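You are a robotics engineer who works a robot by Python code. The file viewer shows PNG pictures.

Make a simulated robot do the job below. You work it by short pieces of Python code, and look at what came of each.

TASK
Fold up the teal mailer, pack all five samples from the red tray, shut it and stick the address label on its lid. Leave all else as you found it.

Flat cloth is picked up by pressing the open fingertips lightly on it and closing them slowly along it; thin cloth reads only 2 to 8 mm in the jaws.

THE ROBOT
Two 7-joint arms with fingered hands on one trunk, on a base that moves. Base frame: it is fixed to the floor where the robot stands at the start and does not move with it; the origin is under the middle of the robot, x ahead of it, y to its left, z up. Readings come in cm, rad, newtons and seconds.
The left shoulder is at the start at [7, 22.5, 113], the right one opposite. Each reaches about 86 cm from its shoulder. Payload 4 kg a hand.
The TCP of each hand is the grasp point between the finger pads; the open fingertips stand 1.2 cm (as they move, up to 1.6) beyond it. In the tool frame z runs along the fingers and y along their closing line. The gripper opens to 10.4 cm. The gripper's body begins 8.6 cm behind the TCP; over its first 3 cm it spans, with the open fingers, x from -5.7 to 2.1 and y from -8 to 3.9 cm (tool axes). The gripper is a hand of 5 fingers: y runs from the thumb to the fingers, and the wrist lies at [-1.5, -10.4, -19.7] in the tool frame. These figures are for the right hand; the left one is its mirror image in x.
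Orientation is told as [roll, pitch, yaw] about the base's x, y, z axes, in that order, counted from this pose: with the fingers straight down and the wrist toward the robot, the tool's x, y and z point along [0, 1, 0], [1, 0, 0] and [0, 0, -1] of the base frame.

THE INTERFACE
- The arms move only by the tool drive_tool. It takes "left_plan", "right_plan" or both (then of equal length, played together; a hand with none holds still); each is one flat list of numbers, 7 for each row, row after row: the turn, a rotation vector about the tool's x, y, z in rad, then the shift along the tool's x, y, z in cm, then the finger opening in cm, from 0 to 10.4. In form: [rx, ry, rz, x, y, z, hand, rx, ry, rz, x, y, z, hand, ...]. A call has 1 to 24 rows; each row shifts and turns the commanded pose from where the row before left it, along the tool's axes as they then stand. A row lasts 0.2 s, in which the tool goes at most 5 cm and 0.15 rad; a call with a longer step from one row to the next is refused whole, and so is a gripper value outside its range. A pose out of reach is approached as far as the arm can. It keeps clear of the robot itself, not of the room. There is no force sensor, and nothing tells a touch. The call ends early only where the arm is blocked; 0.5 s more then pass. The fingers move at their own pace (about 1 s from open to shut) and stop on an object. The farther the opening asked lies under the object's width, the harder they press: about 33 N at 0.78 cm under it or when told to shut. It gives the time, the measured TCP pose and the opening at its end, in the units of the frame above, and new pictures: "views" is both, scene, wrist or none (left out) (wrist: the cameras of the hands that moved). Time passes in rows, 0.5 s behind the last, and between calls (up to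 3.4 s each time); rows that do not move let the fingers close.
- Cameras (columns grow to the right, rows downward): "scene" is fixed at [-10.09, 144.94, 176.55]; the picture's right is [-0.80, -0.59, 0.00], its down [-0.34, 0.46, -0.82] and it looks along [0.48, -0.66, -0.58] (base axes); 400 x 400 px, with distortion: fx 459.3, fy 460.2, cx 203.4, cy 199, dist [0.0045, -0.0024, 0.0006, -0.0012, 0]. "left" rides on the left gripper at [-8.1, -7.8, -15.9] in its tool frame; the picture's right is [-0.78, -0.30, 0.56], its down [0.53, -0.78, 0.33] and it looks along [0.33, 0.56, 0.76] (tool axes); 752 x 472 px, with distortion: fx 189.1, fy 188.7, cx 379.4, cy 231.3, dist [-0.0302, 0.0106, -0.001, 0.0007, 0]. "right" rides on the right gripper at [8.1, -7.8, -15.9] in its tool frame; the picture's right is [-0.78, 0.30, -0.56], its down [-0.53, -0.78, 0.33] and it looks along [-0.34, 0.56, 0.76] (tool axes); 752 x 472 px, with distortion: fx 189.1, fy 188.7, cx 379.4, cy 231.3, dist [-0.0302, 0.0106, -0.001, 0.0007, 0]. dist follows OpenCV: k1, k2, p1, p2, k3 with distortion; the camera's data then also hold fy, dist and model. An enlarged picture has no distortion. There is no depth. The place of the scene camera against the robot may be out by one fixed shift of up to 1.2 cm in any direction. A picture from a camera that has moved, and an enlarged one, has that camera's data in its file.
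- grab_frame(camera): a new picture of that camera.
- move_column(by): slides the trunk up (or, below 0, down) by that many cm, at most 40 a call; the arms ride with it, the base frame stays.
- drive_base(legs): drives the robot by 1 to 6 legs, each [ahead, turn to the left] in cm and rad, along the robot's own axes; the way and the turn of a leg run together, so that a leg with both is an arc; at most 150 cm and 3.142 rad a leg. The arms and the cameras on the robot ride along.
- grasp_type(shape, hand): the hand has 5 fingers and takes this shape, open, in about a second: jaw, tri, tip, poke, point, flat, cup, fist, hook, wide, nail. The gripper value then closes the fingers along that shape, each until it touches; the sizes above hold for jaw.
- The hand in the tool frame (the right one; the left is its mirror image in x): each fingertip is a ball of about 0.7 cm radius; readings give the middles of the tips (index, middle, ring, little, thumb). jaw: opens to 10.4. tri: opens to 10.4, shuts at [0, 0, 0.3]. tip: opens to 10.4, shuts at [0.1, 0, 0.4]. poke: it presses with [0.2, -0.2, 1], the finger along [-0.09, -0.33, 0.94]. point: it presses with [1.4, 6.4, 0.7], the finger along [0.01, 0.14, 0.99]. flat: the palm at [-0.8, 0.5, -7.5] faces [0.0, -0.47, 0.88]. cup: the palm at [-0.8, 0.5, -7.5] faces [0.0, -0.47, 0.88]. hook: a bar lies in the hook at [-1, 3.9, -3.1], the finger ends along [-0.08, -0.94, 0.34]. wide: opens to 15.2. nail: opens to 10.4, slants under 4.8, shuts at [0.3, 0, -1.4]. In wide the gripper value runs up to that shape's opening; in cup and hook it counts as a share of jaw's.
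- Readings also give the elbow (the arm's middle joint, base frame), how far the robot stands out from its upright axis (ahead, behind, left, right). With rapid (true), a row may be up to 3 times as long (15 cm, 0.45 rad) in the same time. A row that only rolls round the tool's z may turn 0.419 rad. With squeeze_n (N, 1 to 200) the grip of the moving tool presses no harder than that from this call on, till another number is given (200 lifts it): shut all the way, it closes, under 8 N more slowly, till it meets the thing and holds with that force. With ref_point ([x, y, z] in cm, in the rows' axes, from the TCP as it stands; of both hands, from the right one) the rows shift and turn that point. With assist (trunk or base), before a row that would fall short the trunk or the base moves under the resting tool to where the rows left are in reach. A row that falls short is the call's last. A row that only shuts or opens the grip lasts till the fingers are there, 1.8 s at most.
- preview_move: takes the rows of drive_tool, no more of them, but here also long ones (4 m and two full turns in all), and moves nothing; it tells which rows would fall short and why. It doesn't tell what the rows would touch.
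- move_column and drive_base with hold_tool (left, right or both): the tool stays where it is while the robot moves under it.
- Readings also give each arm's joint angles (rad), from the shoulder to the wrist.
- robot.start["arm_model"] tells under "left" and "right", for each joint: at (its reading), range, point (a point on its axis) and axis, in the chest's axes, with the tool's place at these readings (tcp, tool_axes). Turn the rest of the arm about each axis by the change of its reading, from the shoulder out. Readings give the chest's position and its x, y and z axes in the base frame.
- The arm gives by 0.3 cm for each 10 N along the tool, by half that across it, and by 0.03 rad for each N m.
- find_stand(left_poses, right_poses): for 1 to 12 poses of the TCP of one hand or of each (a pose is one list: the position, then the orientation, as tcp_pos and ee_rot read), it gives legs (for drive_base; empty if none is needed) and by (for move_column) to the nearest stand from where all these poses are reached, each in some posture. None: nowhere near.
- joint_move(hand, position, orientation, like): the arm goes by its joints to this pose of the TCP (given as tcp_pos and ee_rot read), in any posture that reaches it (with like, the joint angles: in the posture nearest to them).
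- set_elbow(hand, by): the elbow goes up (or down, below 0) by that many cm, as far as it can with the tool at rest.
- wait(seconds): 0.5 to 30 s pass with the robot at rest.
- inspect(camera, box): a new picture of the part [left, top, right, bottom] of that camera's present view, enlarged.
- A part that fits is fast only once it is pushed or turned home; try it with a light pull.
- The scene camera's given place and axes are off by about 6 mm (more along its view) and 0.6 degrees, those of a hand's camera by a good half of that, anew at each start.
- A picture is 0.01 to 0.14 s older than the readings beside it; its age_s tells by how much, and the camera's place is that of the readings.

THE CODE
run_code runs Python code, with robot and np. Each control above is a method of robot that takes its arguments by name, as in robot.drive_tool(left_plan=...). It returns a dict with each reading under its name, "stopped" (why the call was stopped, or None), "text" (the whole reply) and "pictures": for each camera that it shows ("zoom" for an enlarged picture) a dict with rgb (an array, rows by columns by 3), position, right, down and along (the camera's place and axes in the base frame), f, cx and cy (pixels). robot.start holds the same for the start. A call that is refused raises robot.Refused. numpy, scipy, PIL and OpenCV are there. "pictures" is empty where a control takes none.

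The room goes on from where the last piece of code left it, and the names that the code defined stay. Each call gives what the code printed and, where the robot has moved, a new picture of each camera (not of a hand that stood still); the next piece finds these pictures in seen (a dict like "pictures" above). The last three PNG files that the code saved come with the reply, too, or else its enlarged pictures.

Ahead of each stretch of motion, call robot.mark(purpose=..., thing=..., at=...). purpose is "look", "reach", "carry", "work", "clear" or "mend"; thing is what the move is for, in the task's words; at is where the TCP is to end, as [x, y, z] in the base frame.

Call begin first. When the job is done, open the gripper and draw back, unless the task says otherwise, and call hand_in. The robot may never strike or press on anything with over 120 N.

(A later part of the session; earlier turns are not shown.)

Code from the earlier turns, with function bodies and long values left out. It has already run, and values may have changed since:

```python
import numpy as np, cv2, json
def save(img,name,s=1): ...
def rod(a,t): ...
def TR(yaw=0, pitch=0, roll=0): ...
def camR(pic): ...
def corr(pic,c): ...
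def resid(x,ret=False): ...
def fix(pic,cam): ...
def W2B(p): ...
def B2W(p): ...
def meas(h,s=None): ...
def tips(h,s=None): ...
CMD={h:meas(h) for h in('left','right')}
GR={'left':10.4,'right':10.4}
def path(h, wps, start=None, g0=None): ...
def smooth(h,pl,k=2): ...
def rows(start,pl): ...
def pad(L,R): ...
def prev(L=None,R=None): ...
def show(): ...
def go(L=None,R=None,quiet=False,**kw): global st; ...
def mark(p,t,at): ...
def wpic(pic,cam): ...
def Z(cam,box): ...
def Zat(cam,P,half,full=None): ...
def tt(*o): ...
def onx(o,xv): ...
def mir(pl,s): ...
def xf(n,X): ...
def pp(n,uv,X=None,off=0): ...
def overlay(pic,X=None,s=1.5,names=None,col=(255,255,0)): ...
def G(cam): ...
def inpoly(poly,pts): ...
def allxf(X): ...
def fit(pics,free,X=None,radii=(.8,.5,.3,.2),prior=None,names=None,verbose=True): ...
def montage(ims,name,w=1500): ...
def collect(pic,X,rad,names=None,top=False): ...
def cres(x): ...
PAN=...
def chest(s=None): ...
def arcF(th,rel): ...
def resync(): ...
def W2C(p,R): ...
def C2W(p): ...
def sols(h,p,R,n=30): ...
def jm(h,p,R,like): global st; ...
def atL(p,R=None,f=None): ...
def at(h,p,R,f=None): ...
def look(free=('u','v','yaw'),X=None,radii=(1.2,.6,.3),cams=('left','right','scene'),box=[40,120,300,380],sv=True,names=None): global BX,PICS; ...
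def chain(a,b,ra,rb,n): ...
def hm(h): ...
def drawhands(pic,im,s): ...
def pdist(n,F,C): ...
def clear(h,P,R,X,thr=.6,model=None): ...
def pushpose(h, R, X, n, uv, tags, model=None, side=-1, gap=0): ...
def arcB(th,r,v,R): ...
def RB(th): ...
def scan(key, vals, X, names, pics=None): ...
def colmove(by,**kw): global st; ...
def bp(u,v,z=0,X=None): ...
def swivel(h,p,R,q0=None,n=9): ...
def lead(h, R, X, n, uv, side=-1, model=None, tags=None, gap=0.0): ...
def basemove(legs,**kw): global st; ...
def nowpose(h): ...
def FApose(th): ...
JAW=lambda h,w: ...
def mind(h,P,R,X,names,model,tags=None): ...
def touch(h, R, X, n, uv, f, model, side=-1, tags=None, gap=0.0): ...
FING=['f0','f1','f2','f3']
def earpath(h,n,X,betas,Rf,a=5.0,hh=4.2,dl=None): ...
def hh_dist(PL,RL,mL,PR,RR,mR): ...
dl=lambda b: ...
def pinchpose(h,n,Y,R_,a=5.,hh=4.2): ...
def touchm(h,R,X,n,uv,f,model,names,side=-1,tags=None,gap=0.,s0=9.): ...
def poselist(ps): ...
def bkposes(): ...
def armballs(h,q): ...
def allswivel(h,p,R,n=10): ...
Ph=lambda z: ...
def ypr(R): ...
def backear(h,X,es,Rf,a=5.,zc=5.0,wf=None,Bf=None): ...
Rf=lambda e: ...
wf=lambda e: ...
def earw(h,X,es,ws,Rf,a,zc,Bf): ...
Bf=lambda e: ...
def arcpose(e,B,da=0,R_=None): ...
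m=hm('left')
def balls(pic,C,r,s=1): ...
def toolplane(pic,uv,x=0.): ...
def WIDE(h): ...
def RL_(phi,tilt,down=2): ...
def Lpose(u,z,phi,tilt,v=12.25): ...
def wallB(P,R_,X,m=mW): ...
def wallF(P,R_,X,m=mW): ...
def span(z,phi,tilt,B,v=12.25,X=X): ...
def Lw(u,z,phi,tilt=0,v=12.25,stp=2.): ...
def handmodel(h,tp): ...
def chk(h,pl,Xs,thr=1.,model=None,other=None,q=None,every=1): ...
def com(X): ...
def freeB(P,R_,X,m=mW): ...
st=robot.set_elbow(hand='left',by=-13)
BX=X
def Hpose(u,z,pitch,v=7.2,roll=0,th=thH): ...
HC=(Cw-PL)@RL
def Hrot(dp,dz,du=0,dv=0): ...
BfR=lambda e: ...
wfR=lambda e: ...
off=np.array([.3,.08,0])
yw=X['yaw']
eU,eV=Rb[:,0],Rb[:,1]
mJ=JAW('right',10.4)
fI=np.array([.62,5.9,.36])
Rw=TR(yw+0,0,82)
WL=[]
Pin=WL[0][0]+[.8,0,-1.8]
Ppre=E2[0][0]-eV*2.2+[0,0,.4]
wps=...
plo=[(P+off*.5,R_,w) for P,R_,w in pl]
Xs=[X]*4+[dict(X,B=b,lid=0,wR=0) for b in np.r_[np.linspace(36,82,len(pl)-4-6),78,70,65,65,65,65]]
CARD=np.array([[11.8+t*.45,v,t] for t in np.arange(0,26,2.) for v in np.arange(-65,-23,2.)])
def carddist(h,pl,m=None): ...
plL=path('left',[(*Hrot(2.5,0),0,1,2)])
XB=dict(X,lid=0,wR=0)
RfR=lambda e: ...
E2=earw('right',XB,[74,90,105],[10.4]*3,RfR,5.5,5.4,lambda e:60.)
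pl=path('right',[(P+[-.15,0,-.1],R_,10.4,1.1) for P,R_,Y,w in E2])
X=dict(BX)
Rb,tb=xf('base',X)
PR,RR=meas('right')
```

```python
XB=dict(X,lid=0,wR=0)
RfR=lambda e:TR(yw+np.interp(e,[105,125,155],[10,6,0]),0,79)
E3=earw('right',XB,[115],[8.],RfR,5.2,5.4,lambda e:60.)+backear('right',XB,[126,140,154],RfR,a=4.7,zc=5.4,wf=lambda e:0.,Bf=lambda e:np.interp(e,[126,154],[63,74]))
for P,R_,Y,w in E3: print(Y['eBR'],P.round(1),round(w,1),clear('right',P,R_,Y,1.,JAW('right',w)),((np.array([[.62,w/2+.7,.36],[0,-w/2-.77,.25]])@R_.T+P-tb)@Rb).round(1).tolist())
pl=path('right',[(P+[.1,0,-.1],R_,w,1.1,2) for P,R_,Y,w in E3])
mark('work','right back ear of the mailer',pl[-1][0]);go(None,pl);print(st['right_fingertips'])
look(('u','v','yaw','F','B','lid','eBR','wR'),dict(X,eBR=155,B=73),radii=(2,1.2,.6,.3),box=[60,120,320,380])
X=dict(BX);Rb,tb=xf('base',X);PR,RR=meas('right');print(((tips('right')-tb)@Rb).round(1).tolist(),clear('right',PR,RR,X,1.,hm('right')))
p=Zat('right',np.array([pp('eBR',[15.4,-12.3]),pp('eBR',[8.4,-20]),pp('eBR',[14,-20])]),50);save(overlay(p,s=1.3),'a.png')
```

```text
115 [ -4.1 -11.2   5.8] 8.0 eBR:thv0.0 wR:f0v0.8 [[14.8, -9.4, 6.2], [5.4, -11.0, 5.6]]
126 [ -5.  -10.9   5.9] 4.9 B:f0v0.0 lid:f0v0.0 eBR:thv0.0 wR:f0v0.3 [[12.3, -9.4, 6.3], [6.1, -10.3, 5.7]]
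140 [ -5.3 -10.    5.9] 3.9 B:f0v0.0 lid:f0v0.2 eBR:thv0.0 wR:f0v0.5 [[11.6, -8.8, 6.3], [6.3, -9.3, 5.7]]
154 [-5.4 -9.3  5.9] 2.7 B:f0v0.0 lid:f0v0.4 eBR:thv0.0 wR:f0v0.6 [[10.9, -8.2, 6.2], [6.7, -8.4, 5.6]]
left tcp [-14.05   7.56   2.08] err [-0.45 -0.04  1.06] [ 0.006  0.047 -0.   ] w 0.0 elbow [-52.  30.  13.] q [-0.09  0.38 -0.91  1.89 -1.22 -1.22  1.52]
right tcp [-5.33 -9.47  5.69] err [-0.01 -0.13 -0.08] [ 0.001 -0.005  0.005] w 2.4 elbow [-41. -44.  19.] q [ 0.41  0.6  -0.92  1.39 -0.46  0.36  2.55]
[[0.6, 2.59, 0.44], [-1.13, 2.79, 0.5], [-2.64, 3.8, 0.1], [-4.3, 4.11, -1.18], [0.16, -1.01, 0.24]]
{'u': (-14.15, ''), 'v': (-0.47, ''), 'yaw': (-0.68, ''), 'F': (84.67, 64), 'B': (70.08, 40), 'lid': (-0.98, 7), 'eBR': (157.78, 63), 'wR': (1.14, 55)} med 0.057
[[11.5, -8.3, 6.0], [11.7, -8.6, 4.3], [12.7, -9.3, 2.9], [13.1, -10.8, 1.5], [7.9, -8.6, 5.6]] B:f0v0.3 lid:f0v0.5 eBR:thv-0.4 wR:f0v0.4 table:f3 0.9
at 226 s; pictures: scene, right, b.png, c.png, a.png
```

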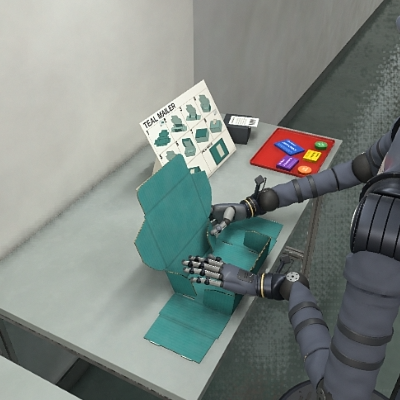

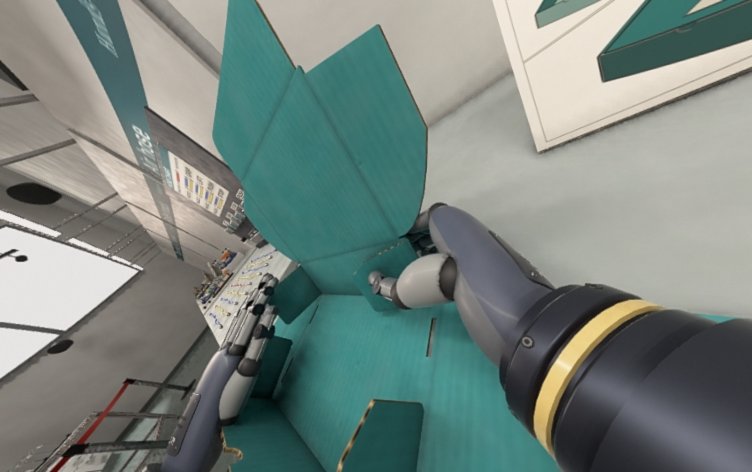

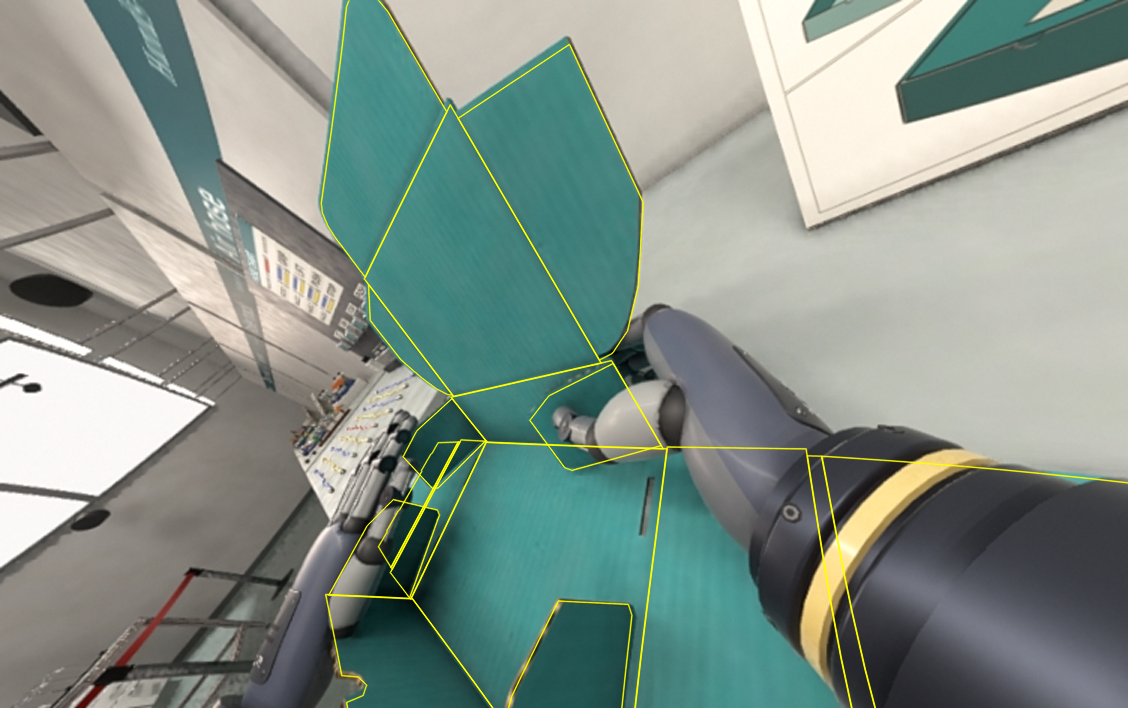

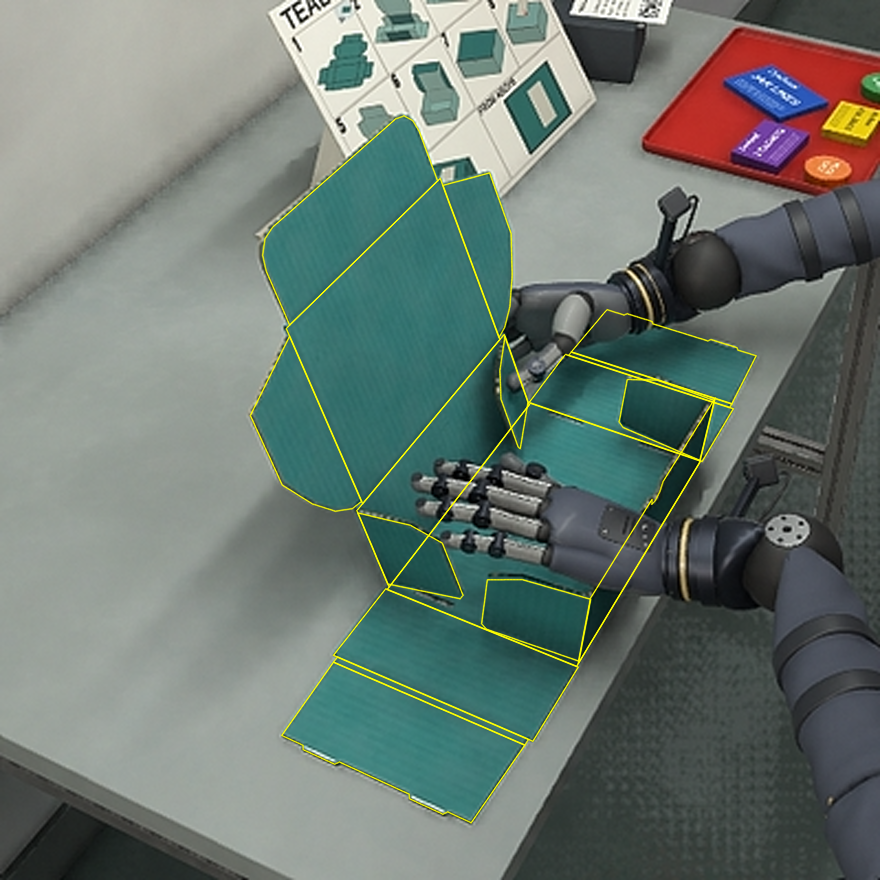

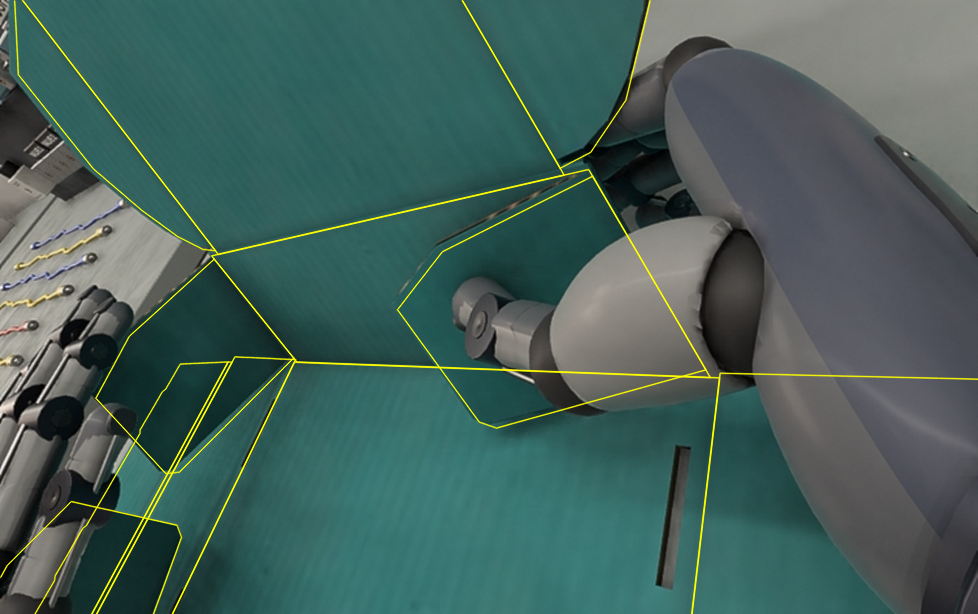

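```python
show()
print(X)
print(CMD, GR)
print(PAN.keys())
p=G('scene'); save(p['rgb'],'a.png',2)
p=G('left'); save(p['rgb'],'b.png',1.5)
p=G('right'); save(p['rgb'],'c.png',1.5)
```

```text
left tcp [-14.05   7.56   2.08] err [-0.45 -0.04  1.06] [ 0.006  0.047 -0.   ] w 0.0 elbow [-52.  30.  13.] q [-0.09  0.38 -0.91  1.89 -1.22 -1.22  1.52]
right tcp [-5.33 -9.47  5.69] err [-0.01 -0.13 -0.08] [ 0.001 -0.005  0.005] w 2.4 elbow [-41. -44.  19.] q [ 0.41  0.6  -0.92  1.39 -0.46  0.36  2.55]
{'F': 84.66844328018993, 'B': 70.07614655421192, 'lid': -0.9834947764468666, 'tuck': 0.021617758243023383, 'eFL': 82.13708144896862, 'eBL': 84.67436107489073, 'oL': 0.999882162703423, 'sL': 0.0, 'iL': 0.0, 'wL': 0.6043642588428956, 'eFR': 89.17684399870777, 'eBR': 157.77695909149784, 'oR': 1.1627756233755429, 'sR': 0.0, 'iR': 0.0, 'wR': 1.1427069104662233, 'u': -14.152105537707289, 'v': -0.4663169511393167, 'yaw': -0.6800545696969343, 'dz': 0, 'tp': 0, 'tr': 0}
{'left': (array([-13.595,   7.599,   1.017]), array([[-0.22 ,  0.696,  0.684],
       [ 0.976,  0.157,  0.154],
       [ 0.   ,  0.701, -0.713]])), 'right': (array([-5.32 , -9.343,  5.77 ]), array([[ 0.001,  1.   ,  0.008],
       [ 0.191, -0.008,  0.982],
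       [ 0.982, -0.   , -0.191]]))} {'left': 0.0, 'right': np.float64(2.7321144626543235)}
dict_keys(['base', 'F', 'B', 'lid', 'tuck', 'eFL', 'eBL', 'oL', 'sL', 'iL', 'wL', 'eFR', 'eBR', 'oR', 'sR', 'iR', 'wR'])
at 226 s; pictures: a.png, b.png, c.png
```

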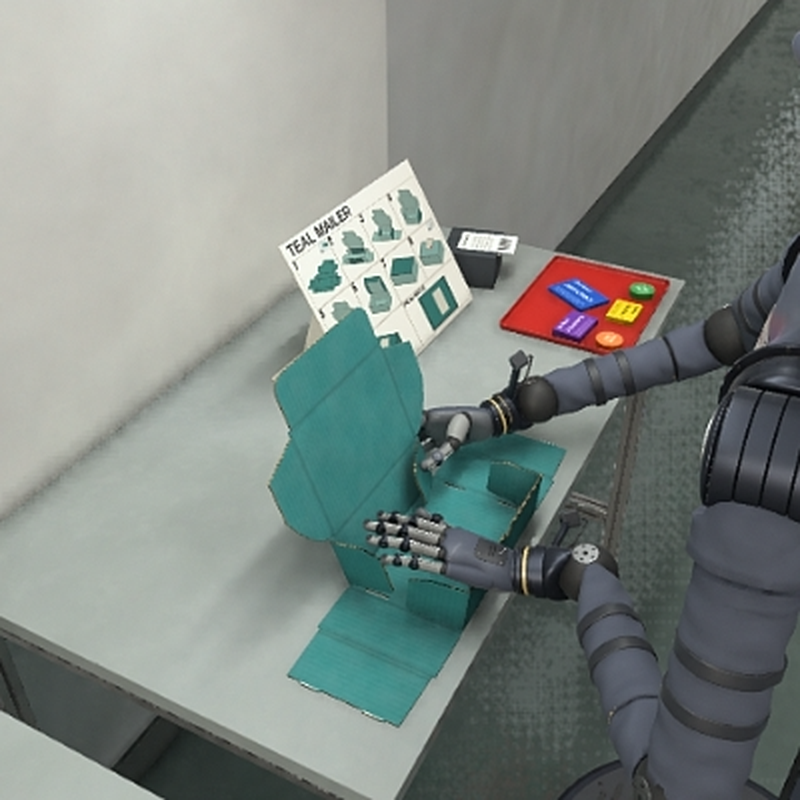

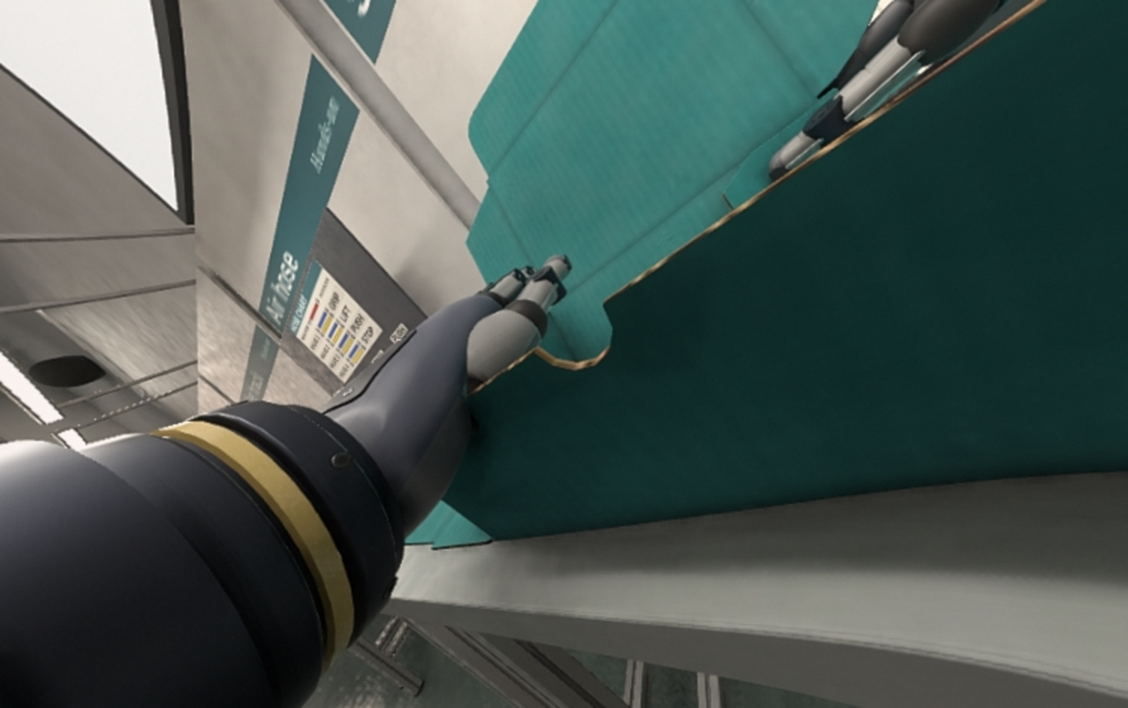

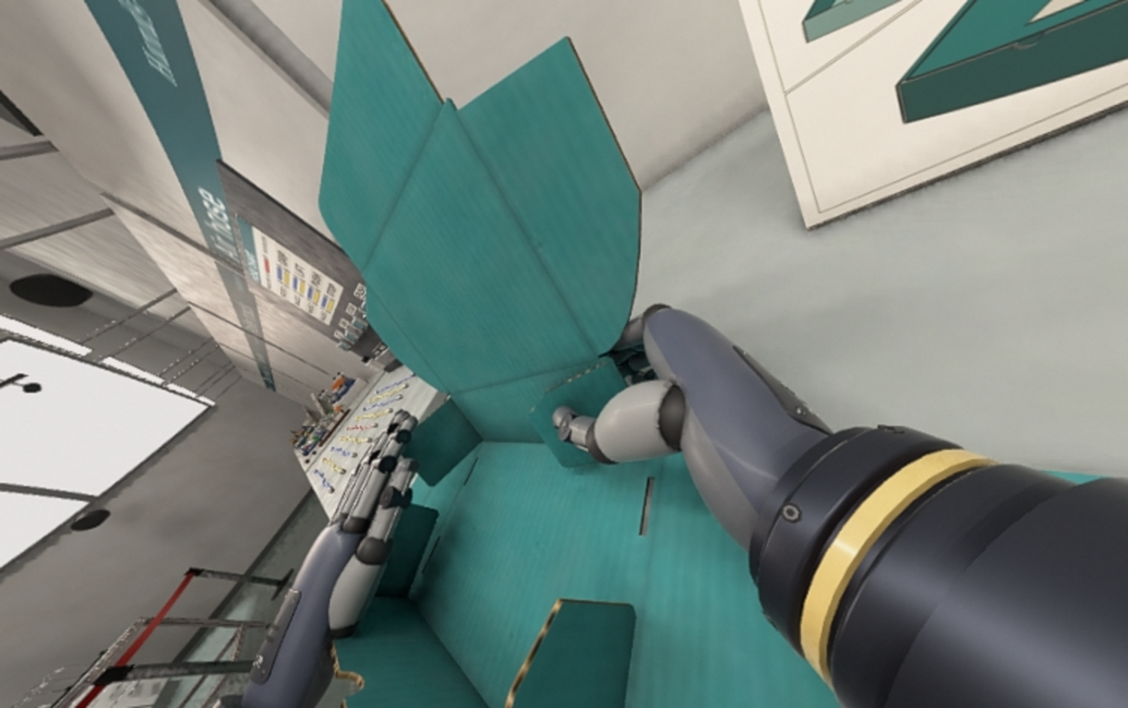

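```python
for k in ['base','B','eBL','eBR','eFR','F','oR','sR','iR','lid','wR','tuck']:
    print(k,PAN[k])
print(xf('oR',X))
print(HC, tips('left'), tips('right'))
m=JAW('right',2.4); print(type(m), len(m), m[0] if isinstance(m,list) else list(m.keys()))
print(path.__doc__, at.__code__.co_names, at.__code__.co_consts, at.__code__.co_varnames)
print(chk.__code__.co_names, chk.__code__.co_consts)
print(clear(*['left',*meas('left')[:2]],X,1.0))
print(clear(*['right',*meas('right')[:2]],X,1.0))
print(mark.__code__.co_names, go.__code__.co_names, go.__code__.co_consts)
```

```text
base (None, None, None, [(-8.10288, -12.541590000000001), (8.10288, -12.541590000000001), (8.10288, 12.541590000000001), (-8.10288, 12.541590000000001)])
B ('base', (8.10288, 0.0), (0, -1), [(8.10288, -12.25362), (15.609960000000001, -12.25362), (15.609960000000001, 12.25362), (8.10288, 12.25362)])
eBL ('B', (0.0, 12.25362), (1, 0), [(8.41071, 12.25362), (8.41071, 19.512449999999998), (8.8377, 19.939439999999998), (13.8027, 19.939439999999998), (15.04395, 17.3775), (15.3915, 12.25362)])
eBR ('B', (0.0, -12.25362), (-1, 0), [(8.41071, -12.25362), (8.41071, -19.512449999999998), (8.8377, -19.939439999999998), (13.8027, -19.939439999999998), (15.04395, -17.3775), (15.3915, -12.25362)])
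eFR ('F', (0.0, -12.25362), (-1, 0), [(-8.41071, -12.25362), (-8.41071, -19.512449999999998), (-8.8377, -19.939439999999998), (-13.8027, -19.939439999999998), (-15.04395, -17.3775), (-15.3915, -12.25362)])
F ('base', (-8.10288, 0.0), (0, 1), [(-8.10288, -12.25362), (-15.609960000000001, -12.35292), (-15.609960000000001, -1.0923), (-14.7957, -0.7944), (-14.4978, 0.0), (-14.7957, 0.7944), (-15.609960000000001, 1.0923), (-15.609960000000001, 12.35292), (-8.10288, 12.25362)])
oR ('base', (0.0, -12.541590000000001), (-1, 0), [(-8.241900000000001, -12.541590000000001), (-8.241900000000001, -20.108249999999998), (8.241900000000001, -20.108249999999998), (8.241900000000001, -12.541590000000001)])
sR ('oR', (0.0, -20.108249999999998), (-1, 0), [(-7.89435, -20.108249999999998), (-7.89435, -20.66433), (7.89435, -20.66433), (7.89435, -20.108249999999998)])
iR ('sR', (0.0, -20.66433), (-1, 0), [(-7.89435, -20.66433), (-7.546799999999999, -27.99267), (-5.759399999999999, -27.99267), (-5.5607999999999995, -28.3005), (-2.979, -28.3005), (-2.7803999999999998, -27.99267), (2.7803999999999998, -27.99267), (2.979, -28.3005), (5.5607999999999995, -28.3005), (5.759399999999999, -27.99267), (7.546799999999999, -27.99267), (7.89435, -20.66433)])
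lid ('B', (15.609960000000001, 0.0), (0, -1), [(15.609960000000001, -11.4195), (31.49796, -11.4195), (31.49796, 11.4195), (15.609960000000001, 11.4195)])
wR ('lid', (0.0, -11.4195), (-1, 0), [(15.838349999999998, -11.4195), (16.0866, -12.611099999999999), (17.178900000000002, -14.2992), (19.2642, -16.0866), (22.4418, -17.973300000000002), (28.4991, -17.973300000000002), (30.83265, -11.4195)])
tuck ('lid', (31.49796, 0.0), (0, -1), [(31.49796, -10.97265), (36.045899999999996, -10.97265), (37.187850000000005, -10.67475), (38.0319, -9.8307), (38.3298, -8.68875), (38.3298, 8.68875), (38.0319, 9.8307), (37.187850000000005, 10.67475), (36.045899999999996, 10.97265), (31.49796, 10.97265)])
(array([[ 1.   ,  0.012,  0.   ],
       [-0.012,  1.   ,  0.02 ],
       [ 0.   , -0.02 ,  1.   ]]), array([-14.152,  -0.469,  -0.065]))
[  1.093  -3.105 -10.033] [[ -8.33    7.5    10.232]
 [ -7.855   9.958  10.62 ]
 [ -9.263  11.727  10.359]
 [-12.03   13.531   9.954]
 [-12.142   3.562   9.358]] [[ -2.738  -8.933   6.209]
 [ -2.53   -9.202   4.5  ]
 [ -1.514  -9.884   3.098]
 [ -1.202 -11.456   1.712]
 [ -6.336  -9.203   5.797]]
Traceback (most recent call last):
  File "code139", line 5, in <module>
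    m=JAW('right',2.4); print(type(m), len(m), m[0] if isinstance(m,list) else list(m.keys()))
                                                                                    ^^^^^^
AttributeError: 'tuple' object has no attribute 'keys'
at 226 s; pictures: none, as the robot has not moved
```

```python
m=JAW('right',2.4); print([getattr(a,'shape',None) or len(a) for a in m]); print(sorted(set(m[2])))
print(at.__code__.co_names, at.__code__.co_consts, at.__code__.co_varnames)
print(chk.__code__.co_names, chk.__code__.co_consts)
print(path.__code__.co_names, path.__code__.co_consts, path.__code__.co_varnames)
print(meas('left'))
print(clear(*['left',*meas('left')[:2]],X,1.0))
print(clear(*['right',*meas('right')[:2]],X,1.0))
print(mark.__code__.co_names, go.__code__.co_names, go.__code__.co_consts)
print(st['text'][:1500])
```

```text
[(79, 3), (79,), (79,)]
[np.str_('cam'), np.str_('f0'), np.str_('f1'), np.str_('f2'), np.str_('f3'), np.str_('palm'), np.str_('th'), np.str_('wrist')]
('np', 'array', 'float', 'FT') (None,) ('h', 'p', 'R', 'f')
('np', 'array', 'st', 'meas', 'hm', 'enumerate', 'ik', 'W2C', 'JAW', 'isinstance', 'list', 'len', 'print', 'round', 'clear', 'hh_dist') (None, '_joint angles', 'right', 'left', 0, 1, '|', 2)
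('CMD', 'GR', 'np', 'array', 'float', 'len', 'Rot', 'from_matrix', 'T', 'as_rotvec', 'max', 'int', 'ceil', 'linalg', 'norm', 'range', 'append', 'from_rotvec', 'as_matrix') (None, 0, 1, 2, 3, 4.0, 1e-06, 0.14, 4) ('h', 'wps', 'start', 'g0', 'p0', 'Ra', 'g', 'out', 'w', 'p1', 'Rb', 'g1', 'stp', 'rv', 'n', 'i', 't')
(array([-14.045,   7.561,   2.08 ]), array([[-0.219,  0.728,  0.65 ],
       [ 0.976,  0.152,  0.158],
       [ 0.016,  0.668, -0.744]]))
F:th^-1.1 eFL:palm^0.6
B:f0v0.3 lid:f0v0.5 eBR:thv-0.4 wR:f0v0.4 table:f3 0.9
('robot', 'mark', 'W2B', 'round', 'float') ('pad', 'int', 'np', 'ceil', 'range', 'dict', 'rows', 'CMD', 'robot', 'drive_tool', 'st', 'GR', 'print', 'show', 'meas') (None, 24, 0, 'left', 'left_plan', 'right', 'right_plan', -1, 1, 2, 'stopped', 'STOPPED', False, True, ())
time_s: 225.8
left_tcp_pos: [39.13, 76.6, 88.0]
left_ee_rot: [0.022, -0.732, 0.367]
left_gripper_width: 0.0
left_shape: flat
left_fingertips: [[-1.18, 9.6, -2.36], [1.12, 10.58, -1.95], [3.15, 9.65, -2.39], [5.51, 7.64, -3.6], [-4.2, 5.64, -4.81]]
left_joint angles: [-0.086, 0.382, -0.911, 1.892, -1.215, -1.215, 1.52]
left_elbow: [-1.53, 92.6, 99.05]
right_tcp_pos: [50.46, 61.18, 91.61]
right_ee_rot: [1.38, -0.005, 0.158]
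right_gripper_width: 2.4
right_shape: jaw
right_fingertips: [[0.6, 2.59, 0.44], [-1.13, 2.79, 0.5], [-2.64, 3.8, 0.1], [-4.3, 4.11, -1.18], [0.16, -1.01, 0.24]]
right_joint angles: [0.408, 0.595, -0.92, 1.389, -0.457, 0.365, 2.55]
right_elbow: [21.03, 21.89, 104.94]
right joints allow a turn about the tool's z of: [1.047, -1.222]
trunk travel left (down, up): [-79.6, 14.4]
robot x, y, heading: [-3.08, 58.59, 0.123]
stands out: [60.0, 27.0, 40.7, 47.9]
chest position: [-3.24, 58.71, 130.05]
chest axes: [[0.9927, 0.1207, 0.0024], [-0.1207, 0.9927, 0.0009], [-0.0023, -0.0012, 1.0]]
at 226 s; pictures: none, as the robot has not moved
```

```python
def yawabout(X,piv_rel,dyaw):
    Y=dict(X); p=bp(piv_rel[0],piv_rel[1],0,X); Y['yaw']=X['yaw']+dyaw
    q=bp(piv_rel[0],piv_rel[1],0,Y); Y['u']+=p[0]-q[0]; Y['v']+=p[1]-q[1]; return Y
def Rz(d): return rod(np.array([0,0,1.]),np.radians(d))
def rel(P,X): return Rz(-X['yaw'])@(np.array(P)-np.array([X['u'],X['v'],0]))
P0,R0=CMD['right']; r0=rel(P0,X); Rr0=Rz(-X['yaw'])@R0
print(r0)
X0=dict(X)
wps=[];Xs=[]
for t in (0.33,0.66,1):
    Y=dict(X0);Y['B']=70+22*t; Y['eBR']=155
    wps.append((bp(r0[0]-2.35*t,r0[1],r0[2],Y),Rz(Y['yaw'])@Rr0,GR['right'],4,1));Xs.append(Y)
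Y1=dict(Y)
for t in np.linspace(0,1,7)[1:]:
    Y=yawabout(Y1,(-8.1,12.5),-11.5*t); Y['F']=84.7+5.5*t
    wps.append((bp(r0[0]-2.35-0.35*min(1,3*t),r0[1],r0[2],Y),Rz(Y['yaw'])@Rr0,GR['right'],4,1));Xs.append(Y)
plR=path('right',wps)
Pl,Rl=CMD['left']
plL=[(Pl+np.array([-0.4,0,0])*max(0,(i-2)/6),Rl,0.0) for i in range(9)]
print(len(plR),Xs[-1]['u'],Xs[-1]['v'],Xs[-1]['yaw'])
r=prev(L=plL,R=plR); print(r['text'][:600])
for i in (2,5,8):
    print(i,plR[i][0]); clear('right',plR[i][0],plR[i][1],Xs[i],1.0); print(clear('right',plR[i][0],plR[i][1],Xs[i],1.0))
    Pm,Rm=meas('left'); print(clear('left',Pm+plL[i][0]-Pl,Rm,Xs[i],1.5))
print([rel(t,Xs[-1]).round(1) for t in tips('left')])
```

```text
[ 8.937 -8.771  5.77 ]
9 -16.8228160917933 -1.7986514444025774 -12.180054569696935
n 9 k 1 every row is in reach
left fingertips at the last pose, as now bent (base frame): [[44.4, 77.5, 95.3], [44.4, 80.0, 95.7], [42.8, 81.6, 95.4], [39.8, 82.8, 94.8], [41.3, 73.0, 94.2]]
right fingertips at the last pose, as now bent (base frame): [[46.3, 58.3, 92.0], [46.4, 57.9, 90.5], [47.4, 57.2, 89.0], [47.7, 55.6, 87.7], [42.6, 58.1, 91.7]]
every row is in reach
left fingertips at the last pose, as now bent (base frame): [[44.4, 77.5, 95.3], [44.4, 80.0, 95.7], [42.8, 81.6, 95.4], [39.8, 82.8, 94.8], [41.3, 73.0, 94.2]]
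right fingertips at the last pose, as now bent (base frame): [[46.3, 58.3, 92.0], [46.4, 57.9, 90.5], [47.4, 57.2, 89.0], [47.7, 55.6, 87.7], [42.6, 58.1, 91.7]]
2 [-7.67  -9.315  5.77 ]
B:f0v0.4 eBR:thv-0.4 table:f3 0.9
base:wristv-3.6 F:wrist^-2.0 B:f0^-0.7 lid:f0^-0.8 eFR:wristv-2.1 oR:wristv-2.7 table:wrist -4.2
5 [-10.239 -10.614   5.77 ]
B:f0v0.0 lid:f0v0.9 eBR:thv-0.1 table:f3 0.9
base:wristv-3.6 F:wrist^-0.1 B:f0^-0.8 lid:f0^-0.6 wL:f1^1.2 eFR:wristv-2.2 oR:wristv-2.7 table:wrist -4.2
8 [-12.577 -11.688   5.77 ]
B:f0v0.0 lid:f0v0.9 eBR:thv-0.1 table:f3 0.9
base:wristv-3.6 B:th^-0.8 lid:f0v-0.6 eBL:f0^1.1 wL:f1^-0.3 eFR:wrist^-2.4 oR:wristv-2.7 table:wrist -4.2
[array([ 8.8, 10.5,  7.9]), array([ 7.8, 10.9, 10.2]), array([ 5.9, 10. , 11.1]), array([ 3.3,  8. , 11.7]), array([8.8, 7.3, 3.3])]
at 226 s; pictures: scene
```

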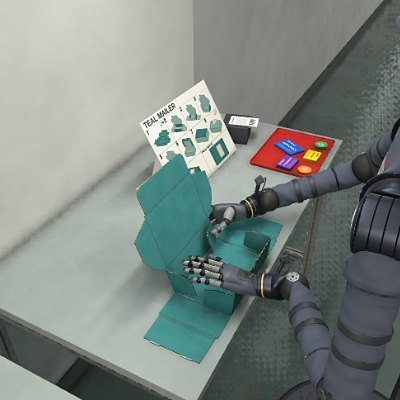

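```python
import types
used={}
def names(c):
    s=set(c.co_names)
    for k in c.co_consts:
        if isinstance(k,types.CodeType): s|=names(k)
    return s
for n,f in list(globals().items()):
    if isinstance(f,types.FunctionType):
        for g in names(f.__code__):
            if g in globals() and not isinstance(globals()[g],types.ModuleType): used.setdefault(g,[]).append(n)
print({k:v[:4] for k,v in used.items() if not isinstance(globals()[k],types.FunctionType)})
print([k for k in used if isinstance(globals()[k],types.FunctionType)])
```

```text
{'T': ['proj', 'R2rpy', 'fk', 'ik'], 'robot': ['zoom', 'prev', 'go', 'mark'], 'Rot': ['rpy2R', 'R2rpy', 'ik', 'corr'], 'R0': ['rpy2R', 'R2rpy', 'TR'], 'AM': ['fk', 'ik', 'sols', 'swivel'], 'r_': ['ik', 'fit', 'collect', 'handmodel'], 'c_': ['rays', 'pp', 'fit'], 'data': ['resid'], 'org': ['resid'], 'sc': ['resid'], 'sd': ['resid'], 'ang': ['resid'], 'CAL': ['fix'], 'RW': ['W2B', 'B2W', 'meas', 'wpic'], 'OW': ['W2B', 'B2W'], 'st': ['meas', 'tips', 'show', 'go'], 'CMD': ['path', 'smooth', 'prev', 'show'], 'GR': ['path', 'smooth', 'go', 'resync'], 'P': ['tt', 'onx'], 'Rr': ['tt', 'onx'], 'PAN': ['xf', 'overlay', 'allxf', 'fit'], 'ZH': ['xf'], 'BX': ['pp', 'fit', 'rs', 'look'], 'x': ['fit', 'ypr'], 'SMP': ['fit', 'collect', 'scan'], 'OB': ['cres'], 'cams': ['cres'], 'Xf': ['cres'], 'ob': ['rs'], 'rng': ['sols'], 'Rl': ['atL'], 'FM': ['atL'], 'FT': ['at'], 'PICS': ['look', 'scan'], 'BODY': ['handmodel'], 'CMC2': ['handmodel'], 'MCP2': ['handmodel'], 'HM': ['hm'], 'MCP': ['_hm0'], 'CMC': ['_hm0'], 'Xflat': ['arcB'], 'yw': ['FApose', 'Rf', 'RL_', 'RfR'], 'X0': ['FApose'], 'pt': ['FApose'], 'CR': ['nowpose'], 'CP': ['nowpose'], 'FING': ['earpath', 'pinchpose', 'backear', 'WIDE'], 'TH': ['bkposes'], 'FLAT': ['bkposes'], 'Rhold':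 ['Ph'], 'fJ': ['Ph'], 'RL': ['arcpose', 'toolplane'], 'X': ['arcpose'], 'l': ['arcpose'], 'PL': ['toolplane'], 'Tc': ['Lpose'], 'mW': ['span'], 'HC': ['Hpose', 'Hrot'], 'eU': ['Hrot'], 'eV': ['Hrot'], 'CARD': ['carddist']}
['ray', 'save', 'addgrid', 'proj', 'ortho', 'zoom', 'orthoF', 'rod', 'fk', 'rpy2R', 'camR', 'corr', 'B2W', 'tool', 'meas', 'rows', 'pad', 'show', 'W2B', 'mark', 'fix', 'wpic', 'Z', 'tri', 'xf', 'pp', 'handmodel', 'least_squares', 'allxf', 'inpoly', 'tips', 'chest', 'W2C', 'ik', 'R2rpy', 'G', 'overlay', 'fit', 'chain', 'hm', 'pdist', 'at', 'TR', 'resync', 'C2W', 'lead', 'JAW', 'touch', 'mind', 'touchm', 'bp', 'Rz', 'RL_', 'Lpose', 'clear', 'hh_dist', 'names']
at 226 s; pictures: none, as the robot has not moved
```

```python
R0=np.array([[0,1,0],[1,0,0],[0,0,-1.]])
print(meas('left'),TR(12.7,44.5,0))
for i in (2,5,8):
    Pm,Rm=meas('left'); print(i);clear('left',Pm+plL[i][0]-Pl,Rm,Xs[i],1.5)
    print(clear('left',Pm+plL[i][0]-Pl,Rm,Xs[i],1.5))
print([rel(t,Xs[-1]).round(1) for t in tips('left')])
print(prev(L=plL,R=plR)['text'][:300])
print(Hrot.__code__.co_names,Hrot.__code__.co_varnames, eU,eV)
```

```text
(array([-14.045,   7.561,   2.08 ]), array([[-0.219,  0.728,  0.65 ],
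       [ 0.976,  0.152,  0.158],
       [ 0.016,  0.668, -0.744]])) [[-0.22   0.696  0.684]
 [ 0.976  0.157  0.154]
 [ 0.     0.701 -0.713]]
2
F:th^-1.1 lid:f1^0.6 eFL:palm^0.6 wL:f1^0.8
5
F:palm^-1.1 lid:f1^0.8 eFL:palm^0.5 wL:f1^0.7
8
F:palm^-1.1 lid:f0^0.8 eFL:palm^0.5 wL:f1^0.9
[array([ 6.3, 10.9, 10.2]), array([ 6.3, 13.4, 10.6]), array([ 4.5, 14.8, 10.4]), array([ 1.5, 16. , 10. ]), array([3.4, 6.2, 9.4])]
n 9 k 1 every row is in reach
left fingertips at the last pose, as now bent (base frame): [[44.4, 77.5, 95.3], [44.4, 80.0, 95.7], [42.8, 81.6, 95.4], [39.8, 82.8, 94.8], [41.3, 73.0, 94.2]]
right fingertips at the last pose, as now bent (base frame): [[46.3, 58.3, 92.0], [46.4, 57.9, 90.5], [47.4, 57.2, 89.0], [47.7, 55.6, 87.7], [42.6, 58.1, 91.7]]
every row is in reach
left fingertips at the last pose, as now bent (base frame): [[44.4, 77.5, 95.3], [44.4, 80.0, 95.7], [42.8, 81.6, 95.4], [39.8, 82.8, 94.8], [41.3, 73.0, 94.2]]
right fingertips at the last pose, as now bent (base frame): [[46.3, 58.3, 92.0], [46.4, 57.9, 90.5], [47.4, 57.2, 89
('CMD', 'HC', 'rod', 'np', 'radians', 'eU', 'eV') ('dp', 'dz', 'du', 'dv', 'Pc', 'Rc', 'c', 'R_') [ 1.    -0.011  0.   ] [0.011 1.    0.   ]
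at 226 s; pictures: scene
```

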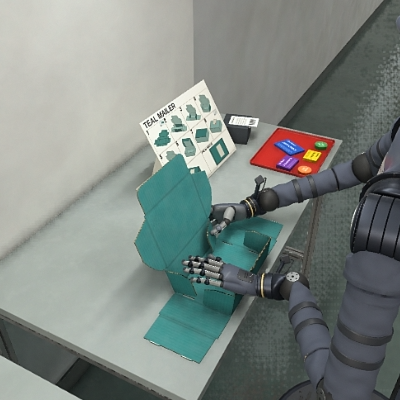

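```python
mark('work','teal mailer',plR[-1][0])
go(L=plL,R=plR)
Xg=dict(Xs[-1])
look(('u','v','yaw','B','F','lid'),Xg,radii=(1.5,0.8,0.4),box=[60,120,320,380])
print(BX)
```

```text
left tcp [-14.42   7.53   2.13] err [-0.43 -0.07  1.11] [-0.007  0.047 -0.018] w 0.0 elbow [-52.  30.  13.] q [-0.1   0.4  -0.92  1.91 -1.22 -1.2   1.54]
right tcp [-12.31 -11.82   5.91] err [ 0.27 -0.13  0.14] [-0.006 -0.009 -0.001] w 1.55 elbow [-52. -45.  17.] q [-0.    0.64 -0.65  1.73 -0.43  0.14  2.36]
{'u': (-17.01, ''), 'v': (-1.96, ''), 'yaw': (-13.54, ''), 'B': (91.71, 38), 'F': (92.22, 72), 'lid': (0.16, 9)} med 0.072
{'F': 92.22007683522601, 'B': 91.71028730844291, 'lid': 0.15947375355209087, 'tuck': 0.021617758243023383, 'eFL': 82.13708144896862, 'eBL': 84.67436107489073, 'oL': 0.999882162703423, 'sL': 0.0, 'iL': 0.0, 'wL': 0.6043642588428956, 'eFR': 89.17684399870777, 'eBR': 155, 'oR': 1.1627756233755429, 'sR': 0.0, 'iR': 0.0, 'wR': 1.1427069104662233, 'u': -17.005162288888293, 'v': -1.9602798096200578, 'yaw': -13.538000810331965, 'dz': 0, 'tp': 0, 'tr': 0}
at 228 s; pictures: scene, right, left, a.png, b.png, c.png
```

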